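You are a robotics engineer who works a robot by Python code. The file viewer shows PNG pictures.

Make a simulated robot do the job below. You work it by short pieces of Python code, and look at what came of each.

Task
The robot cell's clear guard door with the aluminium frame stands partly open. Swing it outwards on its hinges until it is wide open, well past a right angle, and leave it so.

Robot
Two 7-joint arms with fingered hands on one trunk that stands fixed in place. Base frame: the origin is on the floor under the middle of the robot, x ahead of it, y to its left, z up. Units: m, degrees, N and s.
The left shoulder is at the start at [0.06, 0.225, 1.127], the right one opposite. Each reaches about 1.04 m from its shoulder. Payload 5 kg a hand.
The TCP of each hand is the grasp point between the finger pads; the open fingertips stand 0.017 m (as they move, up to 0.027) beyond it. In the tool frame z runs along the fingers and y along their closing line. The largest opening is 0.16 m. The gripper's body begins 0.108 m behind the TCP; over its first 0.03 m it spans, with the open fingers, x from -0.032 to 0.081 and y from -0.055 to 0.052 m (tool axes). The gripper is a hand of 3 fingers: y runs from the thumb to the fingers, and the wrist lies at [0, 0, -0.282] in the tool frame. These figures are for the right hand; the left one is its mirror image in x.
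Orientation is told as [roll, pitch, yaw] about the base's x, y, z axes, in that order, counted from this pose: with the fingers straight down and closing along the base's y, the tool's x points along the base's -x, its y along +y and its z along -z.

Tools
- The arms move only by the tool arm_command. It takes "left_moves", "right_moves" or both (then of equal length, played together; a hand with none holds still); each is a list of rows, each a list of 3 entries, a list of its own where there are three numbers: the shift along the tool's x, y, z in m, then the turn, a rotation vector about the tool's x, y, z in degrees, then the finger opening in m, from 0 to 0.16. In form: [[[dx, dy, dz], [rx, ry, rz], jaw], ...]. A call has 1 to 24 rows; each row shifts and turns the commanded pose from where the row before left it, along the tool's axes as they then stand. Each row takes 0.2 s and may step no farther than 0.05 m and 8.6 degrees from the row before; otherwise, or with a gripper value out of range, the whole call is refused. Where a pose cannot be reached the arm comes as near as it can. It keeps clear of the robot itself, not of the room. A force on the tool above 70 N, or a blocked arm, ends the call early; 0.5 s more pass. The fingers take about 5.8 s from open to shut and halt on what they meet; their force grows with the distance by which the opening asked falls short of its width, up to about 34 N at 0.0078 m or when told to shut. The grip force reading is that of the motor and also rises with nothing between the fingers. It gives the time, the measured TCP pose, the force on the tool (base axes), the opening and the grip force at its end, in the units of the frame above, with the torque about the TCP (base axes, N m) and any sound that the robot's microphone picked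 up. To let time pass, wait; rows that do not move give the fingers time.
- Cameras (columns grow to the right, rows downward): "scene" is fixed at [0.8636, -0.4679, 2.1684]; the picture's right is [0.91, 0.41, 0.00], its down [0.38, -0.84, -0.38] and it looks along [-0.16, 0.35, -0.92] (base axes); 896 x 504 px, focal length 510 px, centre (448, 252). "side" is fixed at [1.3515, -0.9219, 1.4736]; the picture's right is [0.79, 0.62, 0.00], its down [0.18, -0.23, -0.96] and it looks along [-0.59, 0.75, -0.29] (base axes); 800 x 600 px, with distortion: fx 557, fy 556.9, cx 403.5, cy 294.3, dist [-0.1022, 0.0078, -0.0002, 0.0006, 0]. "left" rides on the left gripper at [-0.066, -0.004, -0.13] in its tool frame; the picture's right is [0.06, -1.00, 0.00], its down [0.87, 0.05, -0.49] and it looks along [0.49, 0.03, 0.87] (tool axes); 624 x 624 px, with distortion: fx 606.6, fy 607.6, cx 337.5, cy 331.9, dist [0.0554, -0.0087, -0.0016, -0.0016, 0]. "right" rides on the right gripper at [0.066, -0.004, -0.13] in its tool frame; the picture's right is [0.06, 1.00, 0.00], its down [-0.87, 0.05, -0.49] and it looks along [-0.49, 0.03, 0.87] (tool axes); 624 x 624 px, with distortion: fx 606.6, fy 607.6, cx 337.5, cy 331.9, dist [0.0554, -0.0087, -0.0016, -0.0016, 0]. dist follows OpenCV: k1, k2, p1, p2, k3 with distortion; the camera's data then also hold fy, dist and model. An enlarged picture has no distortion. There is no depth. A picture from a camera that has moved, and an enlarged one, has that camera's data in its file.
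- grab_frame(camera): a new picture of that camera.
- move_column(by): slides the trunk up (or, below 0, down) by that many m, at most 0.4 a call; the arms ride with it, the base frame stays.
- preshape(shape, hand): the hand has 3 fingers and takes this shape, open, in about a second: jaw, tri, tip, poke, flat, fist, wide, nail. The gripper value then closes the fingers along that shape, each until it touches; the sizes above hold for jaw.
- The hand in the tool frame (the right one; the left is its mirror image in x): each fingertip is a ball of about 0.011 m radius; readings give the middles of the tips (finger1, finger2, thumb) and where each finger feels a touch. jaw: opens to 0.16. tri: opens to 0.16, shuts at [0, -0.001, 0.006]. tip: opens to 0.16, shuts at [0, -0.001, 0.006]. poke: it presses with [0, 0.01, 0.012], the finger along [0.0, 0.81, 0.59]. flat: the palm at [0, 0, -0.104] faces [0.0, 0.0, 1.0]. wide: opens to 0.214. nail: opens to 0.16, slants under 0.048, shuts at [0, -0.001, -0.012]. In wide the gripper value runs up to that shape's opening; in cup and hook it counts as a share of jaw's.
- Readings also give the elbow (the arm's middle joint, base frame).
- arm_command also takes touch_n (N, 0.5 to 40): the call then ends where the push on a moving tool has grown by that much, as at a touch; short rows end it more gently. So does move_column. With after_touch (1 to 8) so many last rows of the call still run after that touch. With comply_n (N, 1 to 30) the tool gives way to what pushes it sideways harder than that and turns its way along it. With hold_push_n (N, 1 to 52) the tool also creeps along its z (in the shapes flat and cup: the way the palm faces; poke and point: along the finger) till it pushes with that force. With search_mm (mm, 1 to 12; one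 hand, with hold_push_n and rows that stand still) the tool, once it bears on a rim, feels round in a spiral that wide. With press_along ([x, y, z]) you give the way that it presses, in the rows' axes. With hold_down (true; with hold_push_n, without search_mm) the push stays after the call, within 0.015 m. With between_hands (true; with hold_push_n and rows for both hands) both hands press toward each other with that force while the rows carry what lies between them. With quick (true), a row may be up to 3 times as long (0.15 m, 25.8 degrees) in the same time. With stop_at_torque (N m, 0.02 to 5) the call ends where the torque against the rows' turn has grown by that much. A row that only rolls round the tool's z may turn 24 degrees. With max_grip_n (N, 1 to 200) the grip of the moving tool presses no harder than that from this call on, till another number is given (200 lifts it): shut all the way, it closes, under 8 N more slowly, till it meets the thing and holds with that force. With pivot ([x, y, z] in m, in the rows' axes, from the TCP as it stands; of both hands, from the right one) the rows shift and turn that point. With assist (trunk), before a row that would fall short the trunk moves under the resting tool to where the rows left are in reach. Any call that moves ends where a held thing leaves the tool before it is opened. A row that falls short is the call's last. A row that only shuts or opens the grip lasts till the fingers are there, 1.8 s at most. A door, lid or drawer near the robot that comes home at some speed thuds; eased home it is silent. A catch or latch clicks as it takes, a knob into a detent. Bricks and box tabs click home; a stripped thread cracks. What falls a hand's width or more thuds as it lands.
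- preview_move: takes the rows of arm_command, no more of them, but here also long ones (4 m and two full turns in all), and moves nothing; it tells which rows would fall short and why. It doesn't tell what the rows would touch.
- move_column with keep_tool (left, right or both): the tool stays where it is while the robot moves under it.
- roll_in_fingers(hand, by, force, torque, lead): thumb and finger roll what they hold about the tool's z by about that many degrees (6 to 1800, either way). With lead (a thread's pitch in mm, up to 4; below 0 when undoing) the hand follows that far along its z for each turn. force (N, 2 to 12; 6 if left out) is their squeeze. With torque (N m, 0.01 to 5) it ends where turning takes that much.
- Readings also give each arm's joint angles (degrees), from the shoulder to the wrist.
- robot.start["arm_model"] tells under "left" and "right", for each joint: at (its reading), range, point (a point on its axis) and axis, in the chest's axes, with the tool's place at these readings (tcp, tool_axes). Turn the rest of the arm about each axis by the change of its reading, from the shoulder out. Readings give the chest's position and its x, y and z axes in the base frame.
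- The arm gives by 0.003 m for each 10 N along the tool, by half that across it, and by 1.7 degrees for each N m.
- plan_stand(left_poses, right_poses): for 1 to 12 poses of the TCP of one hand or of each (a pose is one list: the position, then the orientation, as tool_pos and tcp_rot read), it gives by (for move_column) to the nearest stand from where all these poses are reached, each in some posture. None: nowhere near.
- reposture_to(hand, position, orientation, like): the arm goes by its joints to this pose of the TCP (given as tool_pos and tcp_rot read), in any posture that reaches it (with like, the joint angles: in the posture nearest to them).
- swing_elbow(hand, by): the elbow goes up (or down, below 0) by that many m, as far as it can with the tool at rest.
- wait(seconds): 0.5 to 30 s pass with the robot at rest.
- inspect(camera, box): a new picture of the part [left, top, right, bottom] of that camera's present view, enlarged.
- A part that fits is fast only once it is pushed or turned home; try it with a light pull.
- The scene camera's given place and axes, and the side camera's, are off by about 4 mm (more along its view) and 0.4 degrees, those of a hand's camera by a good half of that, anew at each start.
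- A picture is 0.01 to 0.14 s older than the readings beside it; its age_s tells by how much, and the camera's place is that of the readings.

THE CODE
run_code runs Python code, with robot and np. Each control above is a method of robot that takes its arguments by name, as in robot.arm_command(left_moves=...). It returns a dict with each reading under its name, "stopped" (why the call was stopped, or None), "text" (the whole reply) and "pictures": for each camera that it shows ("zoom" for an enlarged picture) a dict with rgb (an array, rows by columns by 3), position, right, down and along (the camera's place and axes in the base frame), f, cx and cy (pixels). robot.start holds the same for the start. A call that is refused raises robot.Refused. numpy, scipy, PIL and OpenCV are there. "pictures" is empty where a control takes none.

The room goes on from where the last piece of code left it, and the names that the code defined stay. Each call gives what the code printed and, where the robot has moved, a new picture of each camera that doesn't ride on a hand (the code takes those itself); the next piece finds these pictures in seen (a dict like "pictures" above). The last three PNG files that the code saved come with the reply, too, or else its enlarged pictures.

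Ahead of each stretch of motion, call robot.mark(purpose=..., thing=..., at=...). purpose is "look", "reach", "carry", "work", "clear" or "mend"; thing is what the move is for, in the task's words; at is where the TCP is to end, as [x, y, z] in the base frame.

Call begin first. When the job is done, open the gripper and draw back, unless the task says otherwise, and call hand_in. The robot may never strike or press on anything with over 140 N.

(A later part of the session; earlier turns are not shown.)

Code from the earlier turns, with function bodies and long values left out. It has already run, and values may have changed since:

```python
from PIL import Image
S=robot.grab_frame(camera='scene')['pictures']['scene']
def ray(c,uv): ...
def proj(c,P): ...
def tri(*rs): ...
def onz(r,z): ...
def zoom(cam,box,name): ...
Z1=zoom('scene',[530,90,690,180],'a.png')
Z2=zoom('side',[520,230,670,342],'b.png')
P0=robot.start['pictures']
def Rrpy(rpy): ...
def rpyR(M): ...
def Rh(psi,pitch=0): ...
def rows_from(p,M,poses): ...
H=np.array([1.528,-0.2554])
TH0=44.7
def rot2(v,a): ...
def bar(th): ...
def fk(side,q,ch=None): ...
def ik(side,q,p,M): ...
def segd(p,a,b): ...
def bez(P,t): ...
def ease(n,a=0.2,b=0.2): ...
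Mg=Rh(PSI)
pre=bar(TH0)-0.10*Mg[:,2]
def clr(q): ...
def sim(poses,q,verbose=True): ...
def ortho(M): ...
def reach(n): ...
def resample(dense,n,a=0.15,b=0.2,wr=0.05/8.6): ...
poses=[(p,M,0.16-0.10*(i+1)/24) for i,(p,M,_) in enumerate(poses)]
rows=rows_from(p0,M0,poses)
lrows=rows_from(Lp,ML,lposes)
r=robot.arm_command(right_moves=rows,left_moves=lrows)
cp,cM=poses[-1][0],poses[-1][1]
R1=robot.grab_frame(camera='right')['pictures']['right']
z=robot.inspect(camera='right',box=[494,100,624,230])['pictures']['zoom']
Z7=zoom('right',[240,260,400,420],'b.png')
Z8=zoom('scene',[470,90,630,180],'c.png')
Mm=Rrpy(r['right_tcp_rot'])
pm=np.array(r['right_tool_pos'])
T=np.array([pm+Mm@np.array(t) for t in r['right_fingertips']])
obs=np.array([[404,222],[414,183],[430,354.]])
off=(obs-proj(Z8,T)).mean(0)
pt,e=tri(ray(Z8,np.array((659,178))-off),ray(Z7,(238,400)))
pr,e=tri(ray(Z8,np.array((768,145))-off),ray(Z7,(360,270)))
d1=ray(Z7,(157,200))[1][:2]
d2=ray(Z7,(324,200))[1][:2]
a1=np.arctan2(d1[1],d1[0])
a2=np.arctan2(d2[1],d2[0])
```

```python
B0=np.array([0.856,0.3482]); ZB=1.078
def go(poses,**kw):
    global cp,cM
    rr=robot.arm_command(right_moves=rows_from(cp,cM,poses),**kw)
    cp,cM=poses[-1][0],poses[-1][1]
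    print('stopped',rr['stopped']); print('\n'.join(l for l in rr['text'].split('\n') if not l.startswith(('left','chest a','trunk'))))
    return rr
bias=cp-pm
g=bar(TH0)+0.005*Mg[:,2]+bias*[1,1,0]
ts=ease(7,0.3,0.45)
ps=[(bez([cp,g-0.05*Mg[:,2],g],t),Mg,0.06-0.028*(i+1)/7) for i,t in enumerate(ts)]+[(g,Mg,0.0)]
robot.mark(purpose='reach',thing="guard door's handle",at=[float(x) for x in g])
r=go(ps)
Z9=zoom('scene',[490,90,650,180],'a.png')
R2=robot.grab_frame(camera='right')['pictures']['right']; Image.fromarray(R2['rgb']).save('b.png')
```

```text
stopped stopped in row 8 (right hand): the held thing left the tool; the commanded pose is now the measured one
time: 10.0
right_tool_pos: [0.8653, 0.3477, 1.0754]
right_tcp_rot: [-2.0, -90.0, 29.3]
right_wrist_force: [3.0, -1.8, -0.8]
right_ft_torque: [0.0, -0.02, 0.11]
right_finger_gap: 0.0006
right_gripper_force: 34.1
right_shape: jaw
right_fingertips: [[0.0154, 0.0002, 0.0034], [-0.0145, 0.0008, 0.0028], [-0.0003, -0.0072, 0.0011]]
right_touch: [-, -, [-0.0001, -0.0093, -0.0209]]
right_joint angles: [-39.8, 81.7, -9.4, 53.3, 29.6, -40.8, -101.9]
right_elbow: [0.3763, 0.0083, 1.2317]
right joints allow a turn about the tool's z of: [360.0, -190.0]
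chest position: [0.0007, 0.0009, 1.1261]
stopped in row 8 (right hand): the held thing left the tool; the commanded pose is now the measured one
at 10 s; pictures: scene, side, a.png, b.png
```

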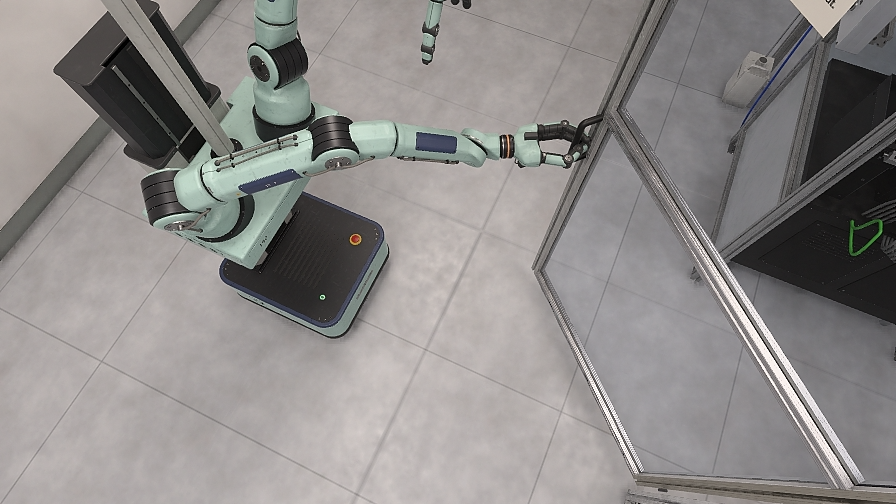

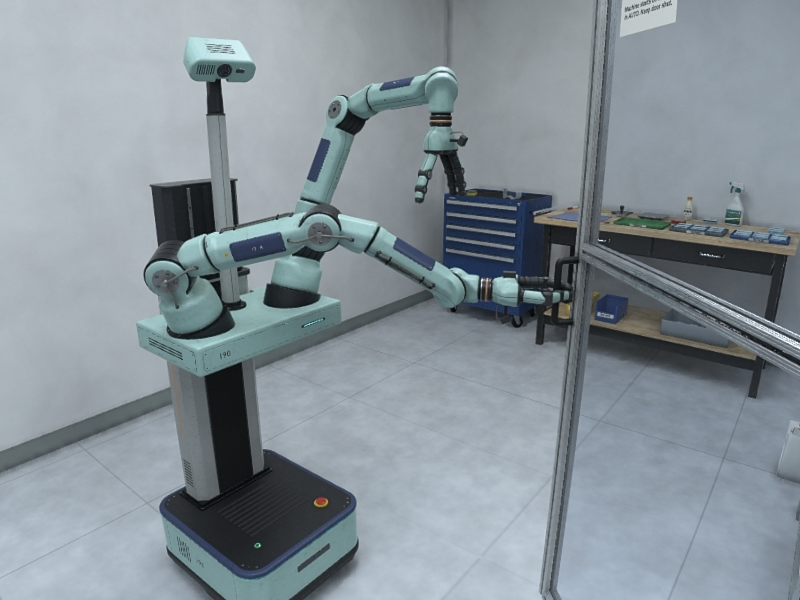

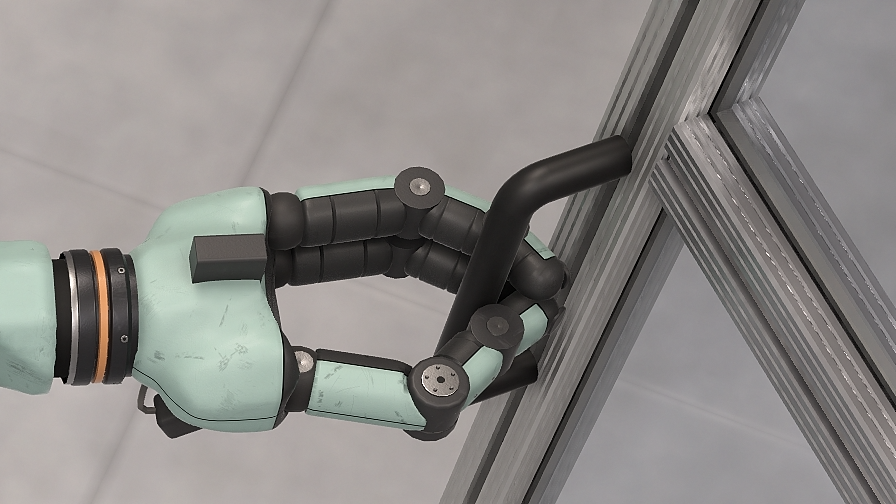

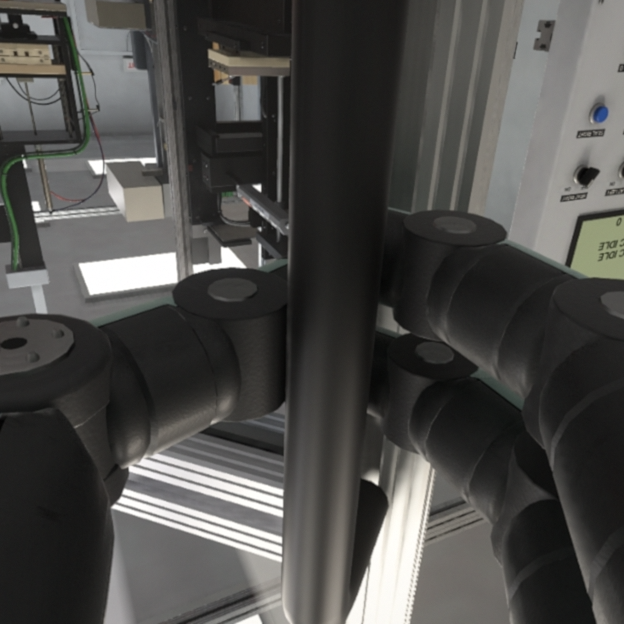

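```python
def meas(r):
    global cp,cM
    cp=np.array(r['right_tool_pos']); cM=Rrpy(r['right_tcp_rot']); return cp,cM
meas(r)
psi0=np.degrees(np.arctan2(cM[1,2],cM[0,2]))
b=onz(ray(Z9,np.array((517,194))-off),1.1555); print('bar',b,'in tool',cM.T@(b-cp))
def theta(b): 
    a=lambda v:np.degrees(np.arctan2(-v[0],v[1]))
    return TH0+a(b[:2]-H)-a(B0-H)
th1=theta(b); print(th1,np.linalg.norm(b[:2]-H),np.linalg.norm(B0-H),psi0)
bt=np.array([0,-0.001,-0.0245])
b1=cp+cM@bt; print(b1,np.linalg.norm(b1[:2]-H)); th1=theta(b1)
THP,PSP=100,61
pullp=[]
for t in ease(24,0.18,0.27):
    th=th1+(THP-th1)*t; M=Rh(psi0+(PSP-psi0)*t)
    pullp.append((np.r_[H+rot2(b1[:2]-H,th-th1),cp[2]]-M@bt,M,0.0))
rw=rows_from(cp,cM,pullp); print(max(np.linalg.norm(x[0]) for x in rw))
qs=sim(pullp,r['right_joint angles'])
print(robot.preview_move(right_moves=rw)['text'])
def door(th,s,n,z=ZB):
    a=np.radians(th); return np.r_[H+s*np.array([-np.sin(a),np.cos(a)])+n*np.array([np.cos(a),np.sin(a)]),z]
e=pullp[-1]
rest=[(e[0]-0.06*e[1][:,2],e[1],0.04),(door(100,0.99,-0.03),Rh(30,8),0.04),(door(100,0.98,0.08),Rh(-10,15),0.04),(door(100,0.90,0.10),Rh(-35,15),0.04),(door(115,0.90,0.07),Rh(-28,15),0.04),(door(130,0.90,0.07),Rh(-20,15),0.04)]
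sim(rest,qs[-1])
print(robot.preview_move(right_moves=rows_from(cp,cM,pullp[1::2]+rest))['text'])
```

```text
bar [0.8444 0.3355 1.1555] in tool [-0.0801 -0.0013 -0.0242]
45.79216499955624 0.9035708816176798 0.9032812186689149 27.299999999999997
[0.844  0.3356 1.0754] 0.9039490502065005
0.0456059921144841
[0.862 0.344 1.075] [ -40.   81.   -9.   55.   29.  -42. -101.] 0.0 elb [0.37 0.   1.24] wr [0.61 0.21 1.08] clr 0.197
[0.851 0.332 1.075] [-39.  78.  -8.  61.  26. -46. -98.] 0.0 elb [ 0.38 -0.01  1.25] wr [0.6  0.2  1.08] clr 0.2
[0.835 0.311 1.075] [-38.  74.  -7.  70.  23. -51. -94.] 0.0 elb [ 0.38 -0.02  1.28] wr [0.59 0.17 1.08] clr 0.209
[0.812 0.282 1.075] [-36.  69.  -6.  81.  20. -57. -89.] 0.0002 elb [ 0.38 -0.05  1.31] wr [0.57 0.14 1.08] clr 0.227
[0.786 0.245 1.075] [-33.  63.  -5.  91.  16. -63. -85.] 0.0 elb [ 0.38 -0.08  1.33] wr [0.55 0.09 1.08] clr 0.255
[0.762 0.206 1.075] [-30.  59.  -5. 100.  13. -69. -82.] 0.0 elb [ 0.38 -0.11  1.35] wr [0.53 0.05 1.08] clr 0.288
[0.74  0.166 1.075] [-27.  55.  -5. 108.   8. -73. -79.] 0.0 elb [ 0.37 -0.15  1.37] wr [0.51 0.   1.08] clr 0.309
[0.72  0.125 1.075] [-23.  51.  -5. 115.   3. -77. -76.] 0.0001 elb [ 0.37 -0.18  1.38] wr [ 0.5  -0.05  1.08] clr 0.328
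[0.702 0.083 1.075] [-19.  47.  -7. 120.  -3. -80. -73.] 0.0 elb [ 0.37 -0.21  1.39] wr [ 0.48 -0.1   1.08] clr 0.347
[0.686 0.041 1.075] [-15.  44.  -8. 124. -10. -83. -70.] 0.0001 elb [ 0.36 -0.25  1.4 ] wr [ 0.47 -0.15  1.08] clr 0.365
[ 0.672 -0.003  1.075] [-10.  41. -11. 127. -18. -85. -66.] 0.0 elb [ 0.35 -0.28  1.4 ] wr [ 0.47 -0.2   1.08] clr 0.386
[ 0.661 -0.047  1.075] [ -6.  39. -13. 128. -26. -87. -62.] 0.0 elb [ 0.34 -0.3   1.4 ] wr [ 0.46 -0.25  1.08] clr 0.412
[ 0.652 -0.091  1.075] [ -1.  37. -16. 127. -34. -89. -57.] 0.0 elb [ 0.33 -0.33  1.41] wr [ 0.46 -0.3   1.08] clr 0.442
[ 0.645 -0.136  1.075] [  3.  36. -19. 125. -42. -92. -52.] 0.0 elb [ 0.32 -0.35  1.4 ] wr [ 0.46 -0.35  1.08] clr 0.476
[ 0.64  -0.182  1.075] [  8.  35. -21. 121. -49. -95. -46.] 0.0002 elb [ 0.32 -0.37  1.4 ] wr [ 0.46 -0.4   1.08] clr 0.513
[ 0.638 -0.227  1.075] [ 12.  35. -22. 116. -54. -99. -40.] 0.0001 elb [ 0.31 -0.4   1.39] wr [ 0.47 -0.45  1.08] clr 0.552
[ 0.638 -0.272  1.075] [  17.   36.  -22.  110.  -58. -104.  -33.] 0.0001 elb [ 0.31 -0.41  1.38] wr [ 0.47 -0.5   1.08] clr 0.592
[ 0.641 -0.318  1.075] [  22.   38.  -21.  102.  -60. -109.  -25.] 0.0 elb [ 0.31 -0.44  1.36] wr [ 0.48 -0.55  1.08] clr 0.634
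[ 0.645 -0.356  1.075] [  27.   40.  -19.   94.  -61. -113.  -19.] 0.0 elb [ 0.31 -0.45  1.35] wr [ 0.49 -0.59  1.08] clr 0.67
[ 0.649 -0.387  1.075] [  31.   42.  -18.   87.  -62. -116.  -13.] 0.0001 elb [ 0.31 -0.47  1.33] wr [ 0.5  -0.63  1.08] clr 0.699
[ 0.653 -0.412  1.075] [  33.   44.  -16.   81.  -62. -119.   -8.] 0.0 elb [ 0.31 -0.48  1.31] wr [ 0.51 -0.66  1.08] clr 0.723
[ 0.657 -0.429  1.075] [  36.   46.  -14.   76.  -62. -121.   -4.] 0.0002 elb [ 0.31 -0.49  1.3 ] wr [ 0.52 -0.67  1.08] clr 0.739
[ 0.659 -0.439  1.075] [  37.   47.  -13.   73.  -62. -122.   -2.] 0.0 elb [ 0.31 -0.5   1.29] wr [ 0.52 -0.69  1.08] clr 0.75
[ 0.66  -0.443  1.075] [  37.   47.  -13.   72.  -62. -123.   -1.] 0.0001 elb [ 0.31 -0.5   1.29] wr [ 0.52 -0.69  1.08] clr 0.753
every row is in reach
right fingertips at the last pose, as now bent (base frame): [[0.656, -0.439, 1.063], [0.656, -0.439, 1.093], [0.662, -0.444, 1.078]]
[ 0.63  -0.495  1.075] [  44.   49.   -9.   66.  -62. -129.    6.] 0.0 elb [ 0.29 -0.52  1.27] wr [ 0.49 -0.74  1.08] clr 0.796
[ 0.558 -0.457  1.078] [ 27.  24. -33. 119. -59. -98. -36.] 0.0 elb [ 0.22 -0.44  1.42] wr [ 0.32 -0.6   1.12] clr 0.748
[ 0.549 -0.347  1.078] [ -6.  10. -23. 147.  19. -78. -83.] 0.1152 elb [ 0.17 -0.36  1.49] wr [ 0.33 -0.32  1.18] clr 0.609
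[ 0.624 -0.313  1.078] [-24.  29. -13. 138.  77. -87. -88.] 0.0 elb [ 0.27 -0.26  1.47] wr [ 0.4  -0.16  1.15] clr 0.443
[ 0.683 -0.572  1.078] [  9.  24. -23. 121.  16. -56. -85.] 0.0 elb [ 0.25 -0.39  1.44] wr [ 0.44 -0.44  1.15] clr 0.686
[ 0.794 -0.78   1.078] [ 37.  42.  -9.  69. -47. -29. -46.] 0.0 elb [ 0.29 -0.49  1.32] wr [ 0.54 -0.69  1.15] clr 0.771
right hand would fall short: row 15, 16, 17 (row 15: joint 4 at its end (1 is at the shoulder); short by 0.047 m and 17.0 degrees; another posture of the arm reaches the last pose; with assist the robot looks for a place from which the rows are in reach)
right fingertips at the last pose, as now bent (base frame): [[0.788, -0.779, 1.065], [0.795, -0.782, 1.094], [0.787, -0.787, 1.08]]
at 10 s; pictures: scene, side
```

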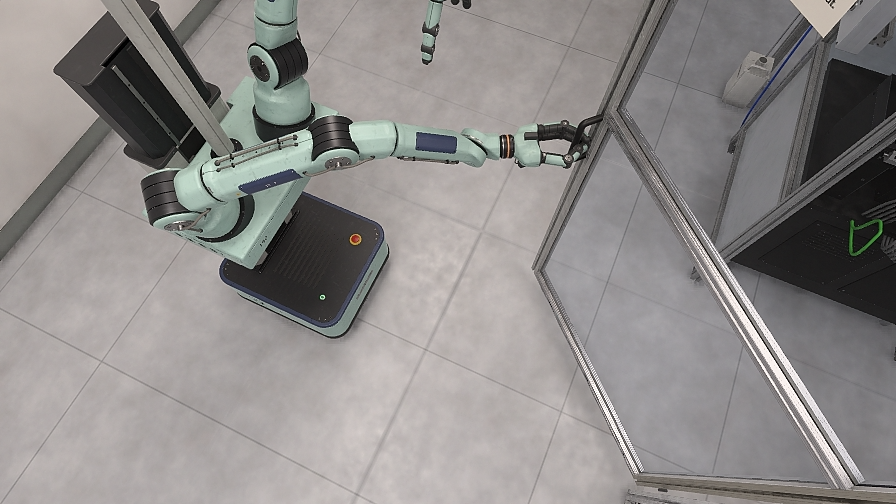

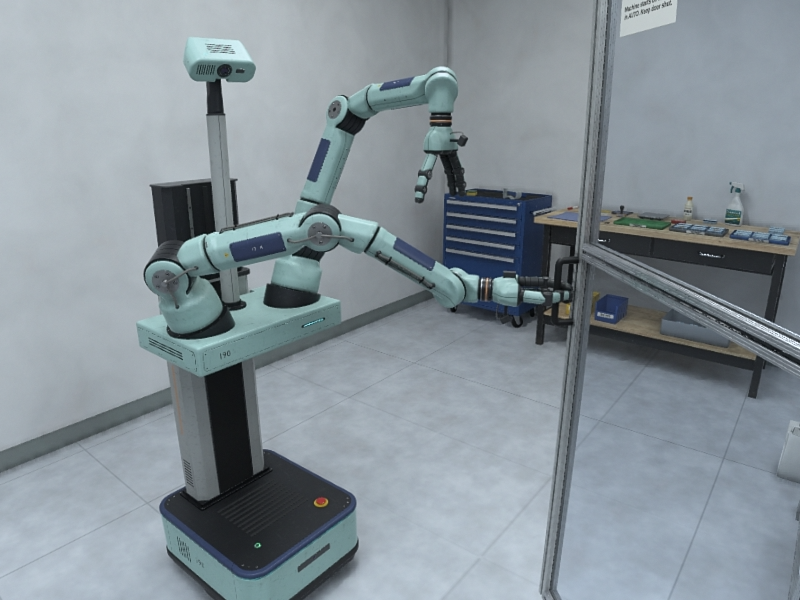

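```python
THP,PSP=101,60
pullp=[]
for t in ease(24,0.18,0.27):
    th=th1+(THP-th1)*t; M=Rh(psi0+(PSP-psi0)*t)
    pullp.append((np.r_[H+rot2(b1[:2]-H,th-th1),cp[2]]-M@bt,M,0.0))
e=pullp[-1]
rest=[(e[0]-0.06*e[1][:,2],e[1],0.04),(door(101,0.99,-0.03),Rh(38,5),0.04),(door(101,0.98,0.08),Rh(18,12),0.04),(door(101,0.93,0.13),Rh(-8,18),0.04),(door(101,0.90,0.10),Rh(-32,20),0.04),(door(115,0.90,0.07),Rh(-28,15),0.04),(door(130,0.90,0.07),Rh(-20,15),0.04)]
pv=robot.preview_move(right_moves=rows_from(cp,cM,pullp[1::2]+rest))['text']; print(pv)
if pv.startswith('every row'):
    robot.mark(purpose='work',thing="guard door",at=[float(x) for x in e[0]])
    r=go(pullp,comply_n=12)
    print('planned',e[0]); meas(r); print(np.degrees(np.arctan2(cM[1,2],cM[0,2])))
    R3=robot.grab_frame(camera='right')['pictures']['right']; Image.fromarray(R3['rgb']).save('b.png')
    u,v=proj(S,cp)[0]; Z10=zoom('scene',[int(u-100),int(v-50),int(u+100),int(v+62)],'a.png')
```

```text
right hand would fall short: row 16, 17, 18 (row 16: joint 4 at its end (1 is at the shoulder); short by 0.055 m and 20.0 degrees; another posture of the arm reaches the last pose; with assist the robot looks for a place from which the rows are in reach)
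right fingertips at the last pose, as now bent (base frame): [[0.787, -0.779, 1.065], [0.795, -0.782, 1.094], [0.787, -0.787, 1.08]]
at 10 s; pictures: scene, side
```

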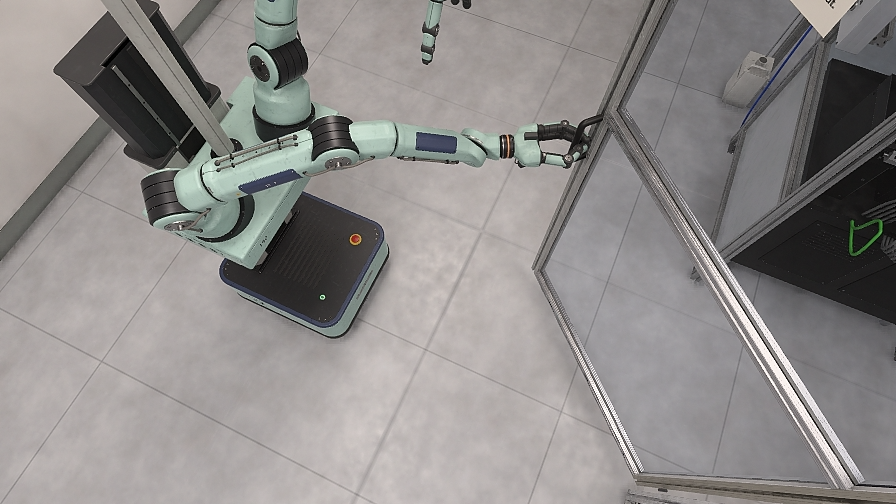

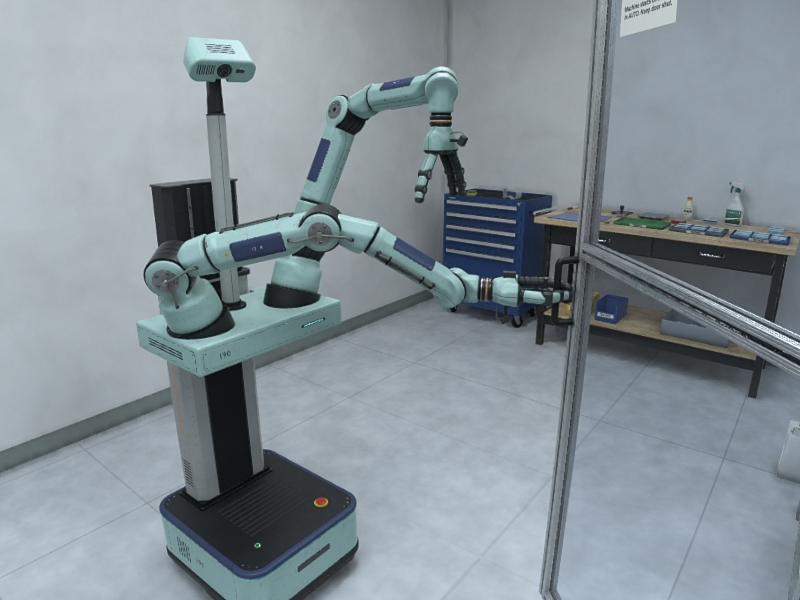

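```python
from scipy.interpolate import CubicSpline
def dc(p,th):
    a=np.radians(th); v=np.array(p)[...,:2]-H; return np.stack([v@[-np.sin(a),np.cos(a)],v@[np.cos(a),np.sin(a)]],-1)
print('bar',dc(B0,TH0),'root',dc(pr,TH0))
def onface(rr,th,n):
    o,d=rr; a=np.radians(th); nn=np.array([np.cos(a),np.sin(a),0]); return o+d*((n-(o-np.r_[H,0])@nn)/(d@nn))
n_out=dc(pr,TH0)[1]
for uv in [(157,127),(157,463)]:
    p=onface(ray(Z7,uv),TH0,n_out); print('rail edge',p,dc(p,TH0))
for uv in [(218,560),(486,560)]:
    p=onface(ray(Z7,uv),TH0,n_out); print('stile edge',dc(p,TH0))
def outline(j):
    pts=[(0,0.02),(j/2+0.015,0.02),(j/2+0.025,0.004),(0.055+0.3*j,-0.045),(0.058,-0.11),(0.058,-0.167),(0.045,-0.22),(0.065,-0.29)]
    o=[]
    for a,b in zip(pts[1:-1],pts[2:]):
        for t in np.linspace(0,1,6): y,z=np.array(a)*(1-t)+np.array(b)*t; o+= [(0,y,z),(0,-y,z)]
    return np.array(o)
def doorclr(p,M,j,th):
    q=dc(p+outline(j)@M.T,th); ds=np.maximum(q[:,0]-0.922,0); dn=np.maximum(np.maximum(n_out-q[:,1],q[:,1]-n_out-0.04),0); return np.hypot(ds,dn).min()
def around(th,p,psi,n=22):
    s0,n0=dc(p,th); rel=psi-(th-90)
    K=np.array([[s0,n0,p[2],rel,0,0.036],[0.985,-0.045,1.095,38,0,0.025],[0.97,0.06,1.13,29,2,0.01],[0.89,0.14,1.165,19,4,0],[0.825,0.14,1.18,-2,4,0],[0.82,0.092,1.18,-32,0,0]])
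    d=np.r_[0,np.cumsum(np.linalg.norm(np.diff(K[:,:4]*[1,1,1,0.003],axis=0),axis=1))]; cs=CubicSpline(d/d[-1],K,bc_type='natural')
    dense=[(door(th,k[0],k[1],k[2]),Rh(k[3]+th-90,k[4]),max(k[5],0)) for k in cs(np.linspace(0,1,200))]
    return resample(dense,n,0.1,0.15,0.004)
ret=e[0]-0.058*e[1][:,2]
ar=around(101,ret,PSP,14)
q=sim(pullp,r['right_joint angles'],False)[-1]
pushp=[(door(th,0.82,0.07,1.18),Rh(th-90-32-(th-101)*0.6),0) for th in (105,115,125,132)]
sim(ar+pushp,q); print([round(doorclr(*x,101),3) for x in ar])
print(robot.preview_move(right_moves=rows_from(cp,cM,pullp[7::4]+[(ret,e[1],0.036)]+ar+pushp))['text'])
```

```text
bar [ 0.9017 -0.0531] root [ 0.9004 -0.0064]
rail edge [0.9098 0.3601 1.1469] [ 0.8723 -0.0064]
rail edge [0.9092 0.3608 1.1992] [ 0.8732 -0.0064]
stile edge [ 0.8829 -0.0064]
stile edge [ 0.9218 -0.0064]
[ 0.621 -0.506  1.079] [  45.   46.  -11.   70.  -61. -128.    3.] 0.0 elb [ 0.28 -0.52  1.28] wr [ 0.47 -0.75  1.08] clr 0.804
[ 0.584 -0.497  1.089] [  43.   38.  -17.   86.  -60. -124.   -7.] 0.0001 elb [ 0.26 -0.51  1.33] wr [ 0.41 -0.72  1.09] clr 0.787
[ 0.559 -0.469  1.103] [  39.   31.  -22.  101.  -60. -119.  -17.] 0.0 elb [ 0.24 -0.49  1.38] wr [ 0.36 -0.67  1.1 ] clr 0.753
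[ 0.555 -0.427  1.116] [  32.   25.  -25.  112.  -61. -111.  -25.] 0.0 elb [ 0.22 -0.46  1.41] wr [ 0.35 -0.62  1.12] clr 0.709
[ 0.564 -0.384  1.129] [  25.   20.  -27.  120.  -61. -102.  -32.] 0.0 elb [ 0.21 -0.43  1.44] wr [ 0.35 -0.57  1.14] clr 0.666
[ 0.58  -0.343  1.143] [ 18.  17. -27. 125. -59. -93. -37.] 0.0 elb [ 0.2  -0.41  1.46] wr [ 0.36 -0.52  1.16] clr 0.626
[ 0.604 -0.308  1.156] [ 12.  14. -25. 129. -55. -83. -43.] 0.0002 elb [ 0.19 -0.4   1.47] wr [ 0.37 -0.47  1.17] clr 0.593
[ 0.634 -0.284  1.167] [  6.  13. -23. 131. -45. -73. -51.] 0.0 elb [ 0.18 -0.38  1.48] wr [ 0.39 -0.42  1.19] clr 0.576
[ 0.664 -0.274  1.175] [  0.  13. -21. 133. -30. -66. -62.] 0.0 elb [ 0.19 -0.37  1.48] wr [ 0.4  -0.37  1.2 ] clr 0.574
[ 0.689 -0.274  1.18 ] [ -6.  15. -19. 133. -10. -64. -74.] 0.0 elb [ 0.2  -0.35  1.48] wr [ 0.41 -0.33  1.2 ] clr 0.57
[ 0.702 -0.285  1.181] [-11.  17. -18. 134.  12. -68. -83.] 0.0001 elb [ 0.21 -0.33  1.48] wr [ 0.42 -0.28  1.2 ] clr 0.55
[ 0.706 -0.303  1.181] [-15.  21. -18. 133.  32. -76. -87.] 0.0002 elb [ 0.23 -0.31  1.48] wr [ 0.43 -0.25  1.19] clr 0.519
[ 0.706 -0.317  1.18 ] [-18.  24. -18. 132.  44. -82. -88.] 0.0 elb [ 0.25 -0.3   1.47] wr [ 0.44 -0.23  1.18] clr 0.498
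[ 0.706 -0.322  1.18 ] [-18.  25. -18. 131.  48. -84. -88.] 0.0 elb [ 0.25 -0.29  1.47] wr [ 0.44 -0.22  1.18] clr 0.492
[ 0.718 -0.4    1.18 ] [-10.  22. -22. 128.  31. -76. -85.] 0.0 elb [ 0.25 -0.33  1.47] wr [ 0.45 -0.31  1.18] clr 0.574
[ 0.755 -0.539  1.18 ] [  6.  25. -26. 112.   1. -63. -70.] 0.0 elb [ 0.26 -0.38  1.44] wr [ 0.48 -0.46  1.18] clr 0.684
[ 0.816 -0.668  1.18 ] [ 20.  36. -25.  83. -26. -54. -47.] 0.0001 elb [ 0.31 -0.43  1.37] wr [ 0.54 -0.61  1.18] clr 0.714
[ 0.872 -0.752  1.18 ] [ 30.  52. -25.  47. -46. -47. -21.] 0.0001 elb [ 0.35 -0.47  1.27] wr [ 0.59 -0.71  1.18] clr 0.742
[np.float64(0.04), np.float64(0.057), np.float64(0.048), np.float64(0.036), np.float64(0.027), np.float64(0.029), np.float64(0.027), np.float64(0.036), np.float64(0.043), np.float64(0.051), np.float64(0.049), np.float64(0.043), np.float64(0.037), np.float64(0.035)]
every row is in reach
right fingertips at the last pose, as now bent (base frame): [[0.869, -0.752, 1.167], [0.869, -0.752, 1.197], [0.866, -0.759, 1.182]]
at 10 s; pictures: scene, side
```

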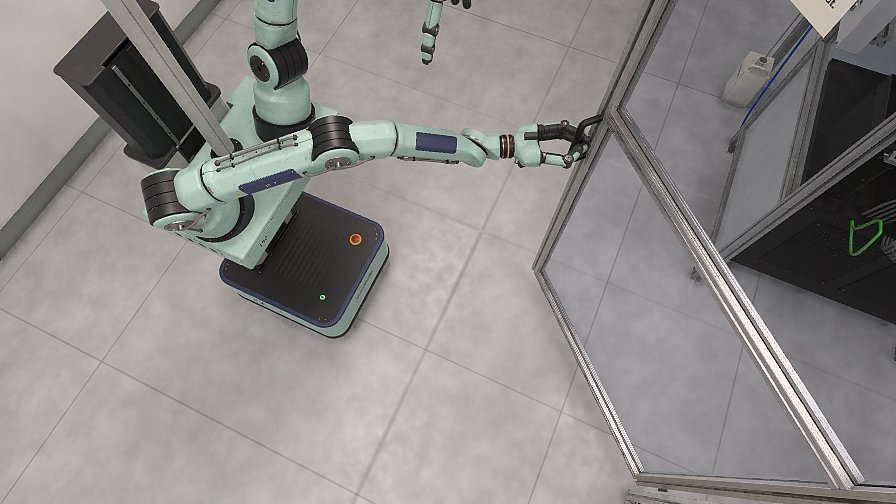

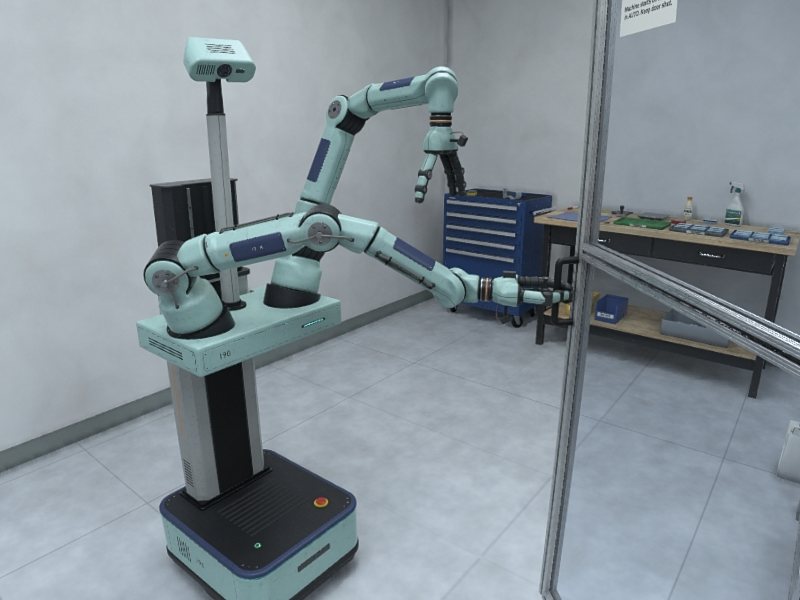

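```python
robot.mark(purpose='work',thing="guard door",at=[float(x) for x in e[0]])
r=go(pullp,comply_n=12)
print('planned',e[0]); meas(r); print(np.degrees(np.arctan2(cM[1,2],cM[0,2])))
R3=robot.grab_frame(camera='right')['pictures']['right']; Image.fromarray(R3['rgb']).save('b.png')
u,v=proj(S,cp)[0]; Z10=zoom('scene',[int(u-100),int(v-40),int(u+100),int(v+72)],'a.png')
```

```text
stopped None
time: 15.4
right_tool_pos: [0.6641, -0.4587, 1.0761]
right_tcp_rot: [49.0, -89.8, 11.4]
right_wrist_force: [-0.3, 0.2, -0.7]
right_ft_torque: [-0.01, -0.01, -0.01]
right_finger_gap: 0.0001
right_gripper_force: 16.5
right_shape: jaw
right_fingertips: [[0.0147, 0.0008, 0.0034], [-0.0145, 0.0008, 0.0028], [0.0002, -0.0058, 0.0007]]
right_joint angles: [39.4, 48.3, -10.5, 68.5, -63.5, -122.1, 1.1]
right_elbow: [0.3048, -0.5079, 1.2791]
right joints allow a turn about the tool's z of: [170.0, -200.0]
chest position: [0.0004, 0.0008, 1.1261]
planned [ 0.6637 -0.458   1.0754]
60.40017283466049
at 15 s; pictures: scene, side, b.png, a.png
```

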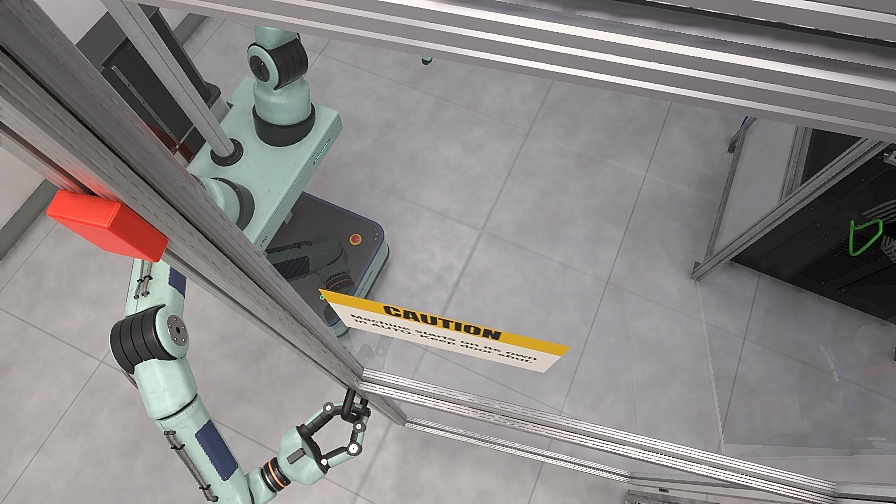

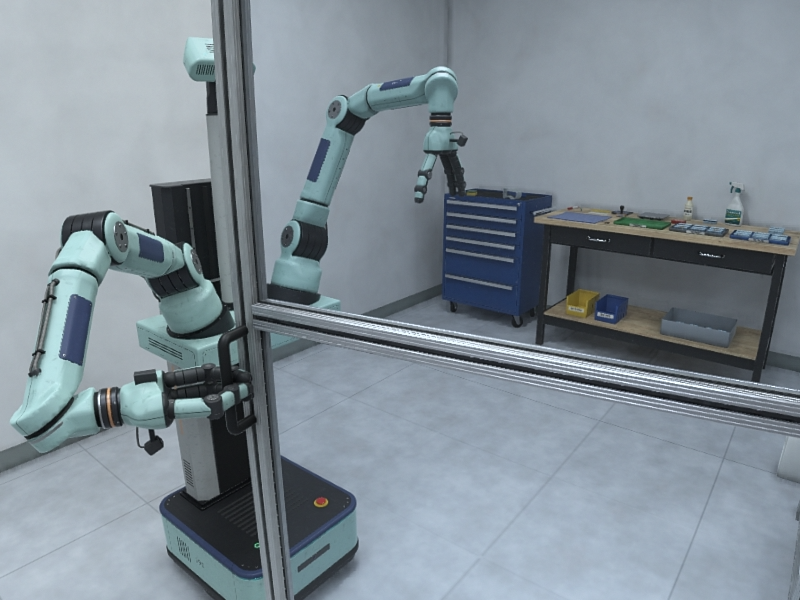

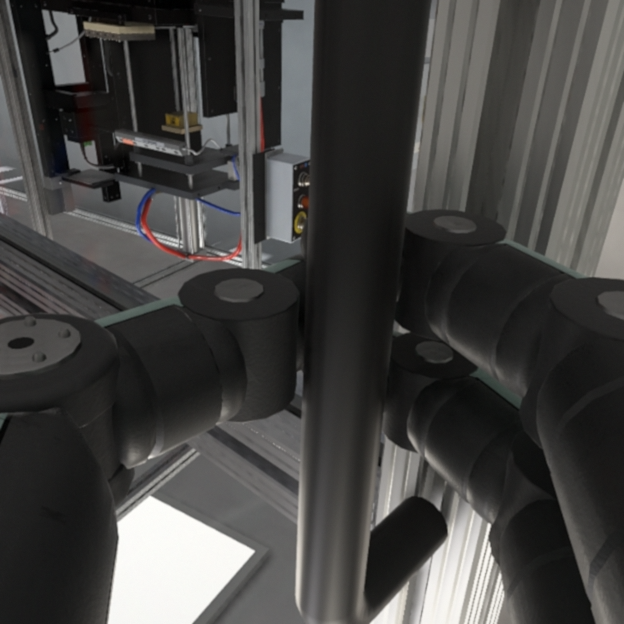

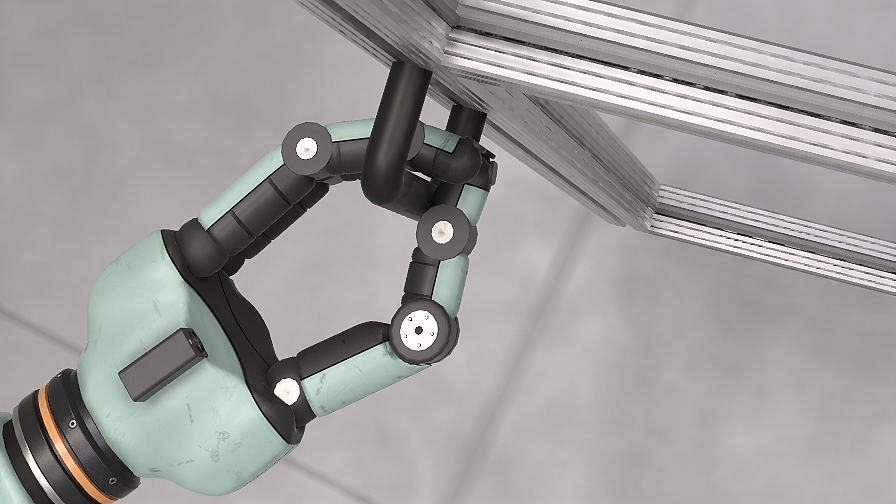

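```python
ds=[0,0.001,0.003,0.006,0.009,0.014,0.023,0.036,0.049,0.057]
js=[0.010,0.016,0.021,0.026,0.031,0.036,0.04,0.04,0.04,0.04]
ps=[(cp-d*cM[:,2]+min(d/0.014,1)*0.001*cM[:,1],cM,j) for d,j in zip(ds,js)]
robot.mark(purpose='clear',thing="guard door's handle",at=[float(x) for x in ps[-1][0]])
r=go(ps)
R4=robot.grab_frame(camera='right')['pictures']['right']; Image.fromarray(R4['rgb']).save('b.png')
Z11=zoom('scene',[int(u-100),int(v-40),int(u+100),int(v+72)],'a.png')
```

```text
stopped None
time: 18.3
right_tool_pos: [0.6349, -0.5053, 1.0785]
right_tcp_rot: [45.0, -89.8, 15.4]
right_wrist_force: [0.4, -0.6, 0.1]
right_ft_torque: [-0.02, -0.01, 0.0]
right_finger_gap: 0.0396
right_gripper_force: 0.1
right_shape: jaw
right_fingertips: [[0.0149, 0.031, 0.007], [-0.0145, 0.0305, 0.0067], [0.0001, -0.032, 0.0053]]
right_joint angles: [46.0, 49.4, -7.1, 63.0, -63.3, -128.0, 7.5]
right_elbow: [0.2894, -0.5305, 1.2618]
right joints allow a turn about the tool's z of: [160.0, -200.0]
chest position: [0.0005, 0.0008, 1.126]
at 18 s; pictures: scene, side, b.png, a.png
```

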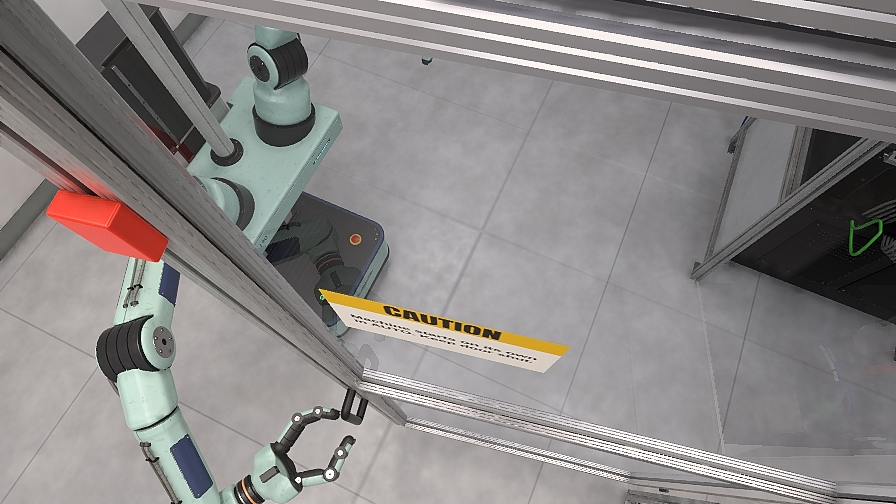

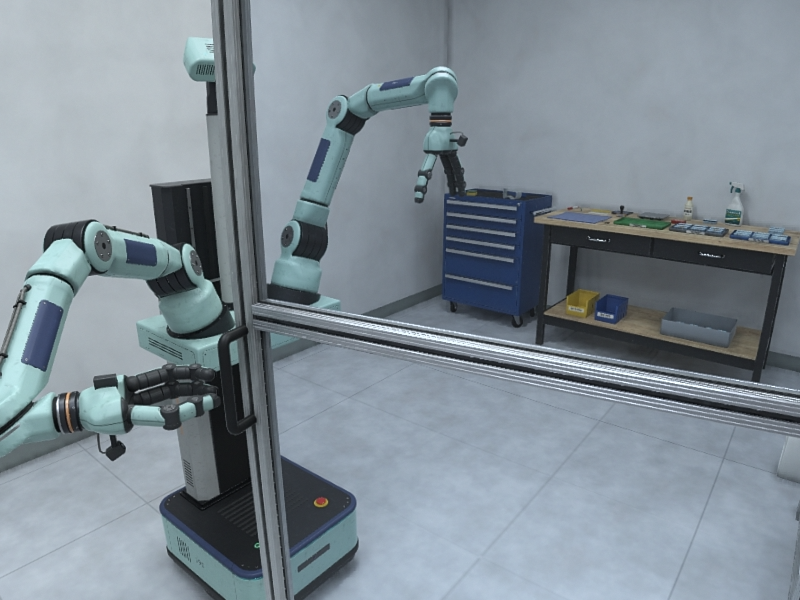

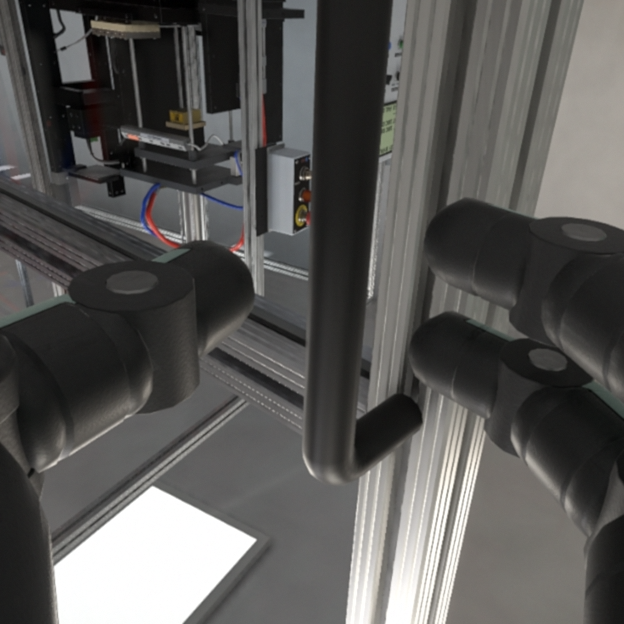

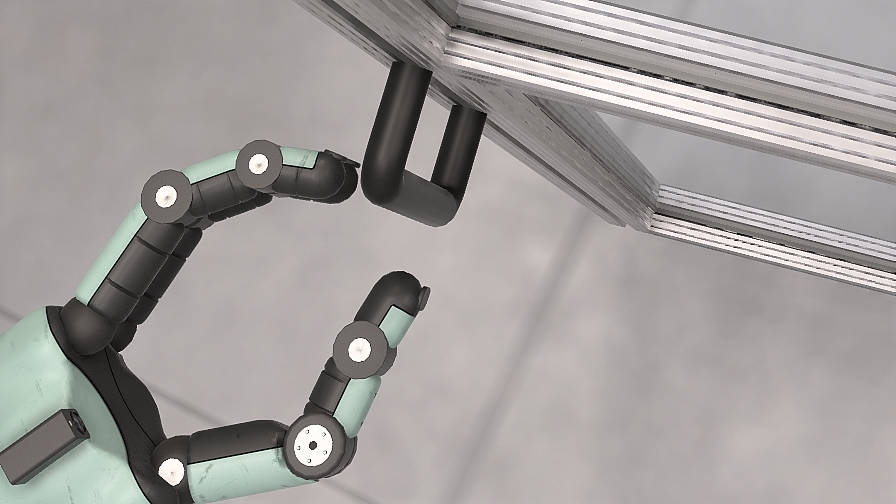

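```python
pm=np.array(r['right_tool_pos']);Mm=Rrpy(r['right_tcp_rot'])
T=np.array([pm+Mm@np.array(t) for t in r['right_fingertips']]); print(proj(Z11,T))
off2=(np.array([[334,177],[400,294]])-proj(Z11,T[1:])).mean(0); print(off2)
b,e_=tri(ray(Z11,np.array((384,184))-off2),ray(R4,(330,455))); thn=theta(b); print(b,e_,thn,np.linalg.norm(b[:2]-H))
def circles(j):  # (y,z,r) of the hand's outline
    c=[(j/2+0.011,0.005,0.014),(0.024+0.52*j,-0.025,0.012),(0.054+0.27*j,-0.061,0.014),(0.048+0.13*j,-0.09,0.013),(0.042,-0.115,0.016),(0,-0.15,0.058),(0,-0.2,0.042),(0,-0.282,0.065)]
    return np.array(c+[(-y,z,rr) for y,z,rr in c[:5]])
def doorclr(p,M,j,th):
    c=circles(j); q=dc(p+c[:,:1]*M[:,1]+c[:,1:2]*M[:,2],th)
    ds=np.maximum(q[:,0]-0.922,0); dn=np.maximum(np.maximum(n_out-q[:,1],q[:,1]-n_out-0.04),0)
    return float(min((np.hypot(ds,dn)-c[:,2]).min(),(np.linalg.norm(q-[0.9017,-0.0531],axis=1)-0.009-c[:,2]).min()))
def ncontact(rel):
    c=np.array([(-0.006,0.001,0.012),(-0.022,-0.027,0.011),(-0.054,-0.06,0.012)]); a=np.radians(rel)
    return n_out+0.04+(-(c[:,0]*np.cos(a)+c[:,1]*np.sin(a))+c[:,2]).max()
s0,n0=dc(cp,thn); rel=60.4-(thn-90); print(s0,n0,rel,ncontact(-36))
K=np.array([[s0,n0,cp[2],rel,0,0.04],[0.978,-0.058,1.09,41,0,0.027],[0.975,0.06,1.13,31,2,0.006],[0.895,0.152,1.165,20,4,0],[0.825,0.15,1.18,-2,4,0],[0.82,ncontact(-36)+0.014,1.179,-36,0,0]])
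d=np.r_[0,np.cumsum(np.linalg.norm(np.diff(K[:,:4]*[1,1,1,0.003],axis=0),axis=1))]; cs=CubicSpline(d/d[-1],K,bc_type='natural')
dense=[(door(thn,k[0],k[1],k[2]),Rh(k[3]+thn-90,k[4]),0) for k in cs(np.linspace(0,1,200))]
ar=[(p,M,max(0,0.04-0.005*(i+1))) for i,(p,M,_) in enumerate(resample(dense,20,0.12,0.2,0.004))]
def pushpose(th):
    f=(th-thn)/(130-thn); rel=-36-24*f
    return (door(th,0.82+0.008*f,ncontact(rel),1.179),Rh(th-90+rel),0.0)
sim(ar+[pushpose(t) for t in (105,114,122,130)],r['right_joint angles']); print([round(doorclr(*x,thn),3) for x in ar])
rw=rows_from(cp,cM,ar); print(max(np.linalg.norm(x[0]) for x in rw),max(np.linalg.norm(x[1]) for x in rw))
print(robot.preview_move(right_moves=rows_from(cp,cM,ar+[pushpose(t) for t in (105,114,122,130)]))['text'])
```

```text
[[329.3539 188.7871]
 [316.0239 184.6466]
 [392.7658 307.7534]]
[ 12.6052 -10.7   ]
[ 0.6488 -0.4773  1.1523] [0.00021644021474961691, 0.00021644021474995744] 100.79771979089978 0.9068067839984925
0.924393509836767 -0.08061662989412659 49.60228020910022 0.05397170450024433
[ 0.628 -0.507  1.078] [  46.   48.   -8.   65.  -63. -128.    6.] 0.0001 elb [ 0.28 -0.53  1.27] wr [ 0.49 -0.75  1.08] clr 0.807
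[ 0.609 -0.506  1.082] [  46.   44.  -10.   74.  -63. -126.    0.] 0.0001 elb [ 0.27 -0.53  1.3 ] wr [ 0.45 -0.74  1.08] clr 0.801
[ 0.579 -0.496  1.09 ] [  45.   38.  -14.   86.  -62. -123.   -8.] 0.0 elb [ 0.25 -0.51  1.33] wr [ 0.41 -0.72  1.09] clr 0.786
[ 0.56  -0.472  1.1  ] [  41.   32.  -18.   98.  -63. -118.  -16.] 0.0 elb [ 0.23 -0.49  1.37] wr [ 0.37 -0.68  1.1 ] clr 0.757
[ 0.554 -0.439  1.112] [  37.   27.  -21.  108.  -63. -113.  -23.] 0.0 elb [ 0.22 -0.47  1.4 ] wr [ 0.36 -0.64  1.12] clr 0.722
[ 0.555 -0.405  1.122] [  32.   23.  -23.  115.  -63. -107.  -28.] 0.0 elb [ 0.21 -0.45  1.42] wr [ 0.35 -0.6   1.13] clr 0.687
[ 0.561 -0.371  1.133] [  27.   19.  -23.  121.  -63. -100.  -33.] 0.0001 elb [ 0.2  -0.43  1.44] wr [ 0.35 -0.56  1.14] clr 0.652
[ 0.572 -0.337  1.143] [ 22.  16. -23. 126. -62. -92. -37.] 0.0 elb [ 0.19 -0.42  1.46] wr [ 0.35 -0.52  1.16] clr 0.619
[ 0.588 -0.307  1.152] [ 17.  14. -22. 129. -58. -85. -42.] 0.0 elb [ 0.18 -0.4   1.47] wr [ 0.36 -0.48  1.17] clr 0.59
[ 0.609 -0.283  1.161] [ 12.  13. -20. 132. -52. -77. -48.] 0.0 elb [ 0.18 -0.39  1.47] wr [ 0.37 -0.44  1.18] clr 0.569
[ 0.633 -0.267  1.168] [  8.  12. -18. 133. -42. -70. -56.] 0.0001 elb [ 0.18 -0.38  1.48] wr [ 0.38 -0.4   1.19] clr 0.559
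[ 0.657 -0.26   1.174] [  3.  13. -16. 134. -29. -65. -64.] 0.0001 elb [ 0.18 -0.37  1.48] wr [ 0.39 -0.36  1.2 ] clr 0.558
[ 0.678 -0.259  1.178] [ -1.  14. -14. 134. -13. -63. -74.] 0.0001 elb [ 0.19 -0.36  1.48] wr [ 0.41 -0.33  1.2 ] clr 0.559
[ 0.695 -0.266  1.181] [ -6.  16. -14. 134.   3. -65. -81.] 0.0002 elb [ 0.21 -0.35  1.48] wr [ 0.42 -0.29  1.2 ] clr 0.551
[ 0.705 -0.28   1.182] [ -9.  18. -14. 133.  18. -69. -87.] 0.0 elb [ 0.22 -0.34  1.48] wr [ 0.42 -0.27  1.2 ] clr 0.536
[ 0.709 -0.299  1.181] [-12.  20. -14. 132.  31. -75. -89.] 0.0001 elb [ 0.23 -0.32  1.48] wr [ 0.43 -0.25  1.19] clr 0.518
[ 0.71  -0.318  1.181] [-13.  22. -14. 131.  41. -80. -90.] 0.0001 elb [ 0.25 -0.31  1.47] wr [ 0.44 -0.24  1.19] clr 0.505
[ 0.71  -0.331  1.18 ] [-14.  24. -14. 130.  48. -83. -90.] 0.0 elb [ 0.25 -0.31  1.47] wr [ 0.45 -0.23  1.18] clr 0.498
[ 0.71  -0.339  1.179] [-15.  25. -14. 129.  52. -85. -90.] 0.0 elb [ 0.26 -0.3   1.47] wr [ 0.45 -0.22  1.18] clr 0.494
[ 0.71  -0.342  1.179] [-15.  25. -14. 129.  53. -86. -90.] 0.0001 elb [ 0.26 -0.3   1.47] wr [ 0.45 -0.22  1.18] clr 0.493
[ 0.722 -0.419  1.179] [ -7.  23. -18. 126.  38. -78. -88.] 0.0 elb [ 0.25 -0.33  1.46] wr [ 0.47 -0.3   1.18] clr 0.57
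[ 0.755 -0.544  1.179] [  5.  25. -22. 112.  15. -64. -80.] 0.0 elb [ 0.26 -0.37  1.44] wr [ 0.5  -0.44  1.18] clr 0.67
[ 0.801 -0.651  1.179] [ 16.  33. -22.  92.  -4. -52. -69.] 0.0 elb [ 0.3  -0.41  1.4 ] wr [ 0.54 -0.55  1.18] clr 0.701
[ 0.862 -0.75   1.179] [ 26.  46. -19.  61. -26. -38. -51.] 0.0 elb [ 0.34 -0.45  1.31] wr [ 0.6  -0.65  1.18] clr 0.726
[0.018, 0.021, 0.037, 0.05, 0.041, 0.035, 0.032, 0.042, 0.031, 0.03, 0.039, 0.047, 0.051, 0.049, 0.043, 0.034, 0.025, 0.018, 0.011, 0.009]
0.03630853432790763 8.172206891266647
every row is in reach
right fingertips at the last pose, as now bent (base frame): [[0.879, -0.721, 1.166], [0.879, -0.721, 1.196], [0.856, -0.78, 1.181]]
at 18 s; pictures: scene, side
```

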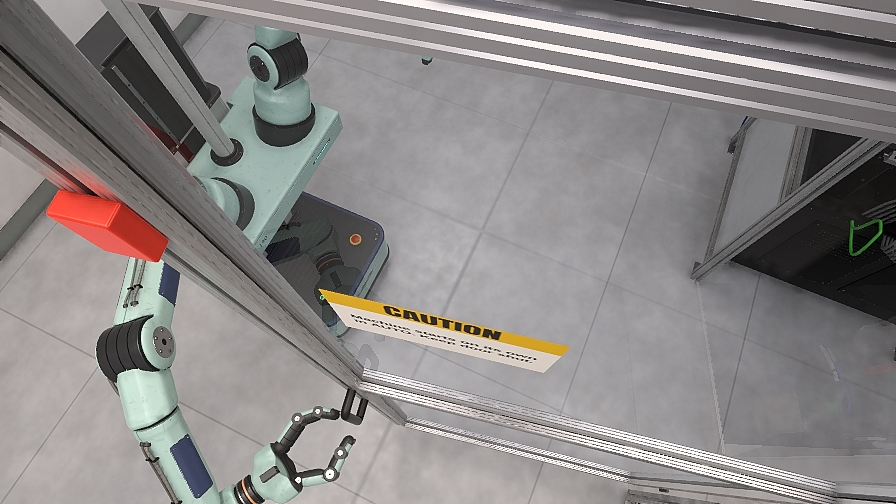

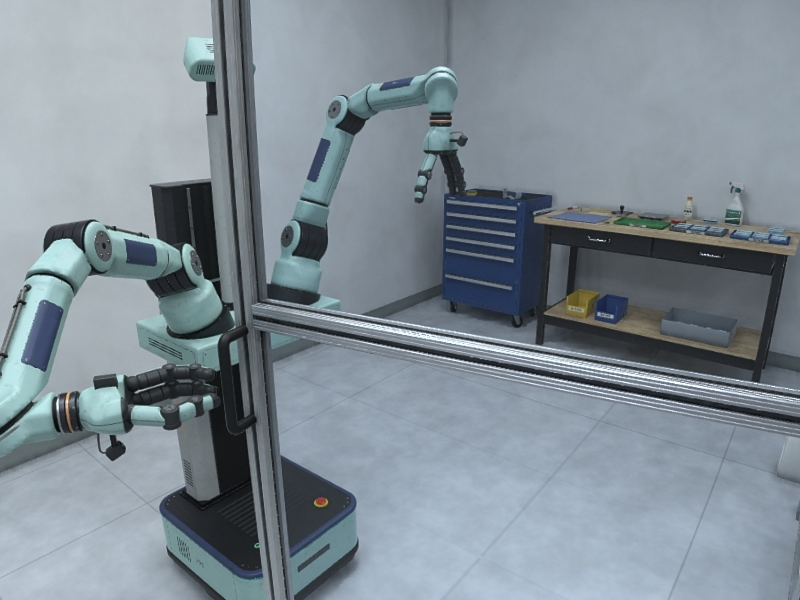

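```python
robot.mark(purpose='reach',thing="guard door's aluminium frame",at=[float(x) for x in ar[-1][0]])
r=go(ar)
R5=robot.grab_frame(camera='right')['pictures']['right']; Image.fromarray(R5['rgb'][::-1,::-1]).save('b.png')
u,v=proj(S,cp)[0]; Z12=zoom('scene',[int(u-110),int(v-60),int(u+90),int(v+52)],'a.png')
u,v=proj(P0['side'],cp)[0]; Z13=zoom('side',[int(u-100),int(v-60),int(u+60),int(v+60)],'c.png')
```

```text
stopped None
time: 22.8
right_tool_pos: [0.7087, -0.3409, 1.1798]
right_tcp_rot: [177.3, -89.9, 157.6]
right_wrist_force: [0.3, -0.2, 0.3]
right_ft_torque: [0.04, -0.01, 0.0]
right_finger_gap: 0.0014
right_gripper_force: 32.4
right_shape: jaw
right_fingertips: [[0.0155, 0.0086, 0.006], [-0.0148, 0.0081, 0.0056], [0.0003, -0.0092, 0.0021]]
right_joint angles: [-15.4, 25.4, -14.5, 129.1, 52.8, -85.9, -89.7]
right_elbow: [0.2615, -0.3014, 1.4652]
right joints allow a turn about the tool's z of: [360.0, -210.0]
chest position: [0.0003, 0.0009, 1.1258]
at 23 s; pictures: scene, side, b.png, a.png, c.png
```

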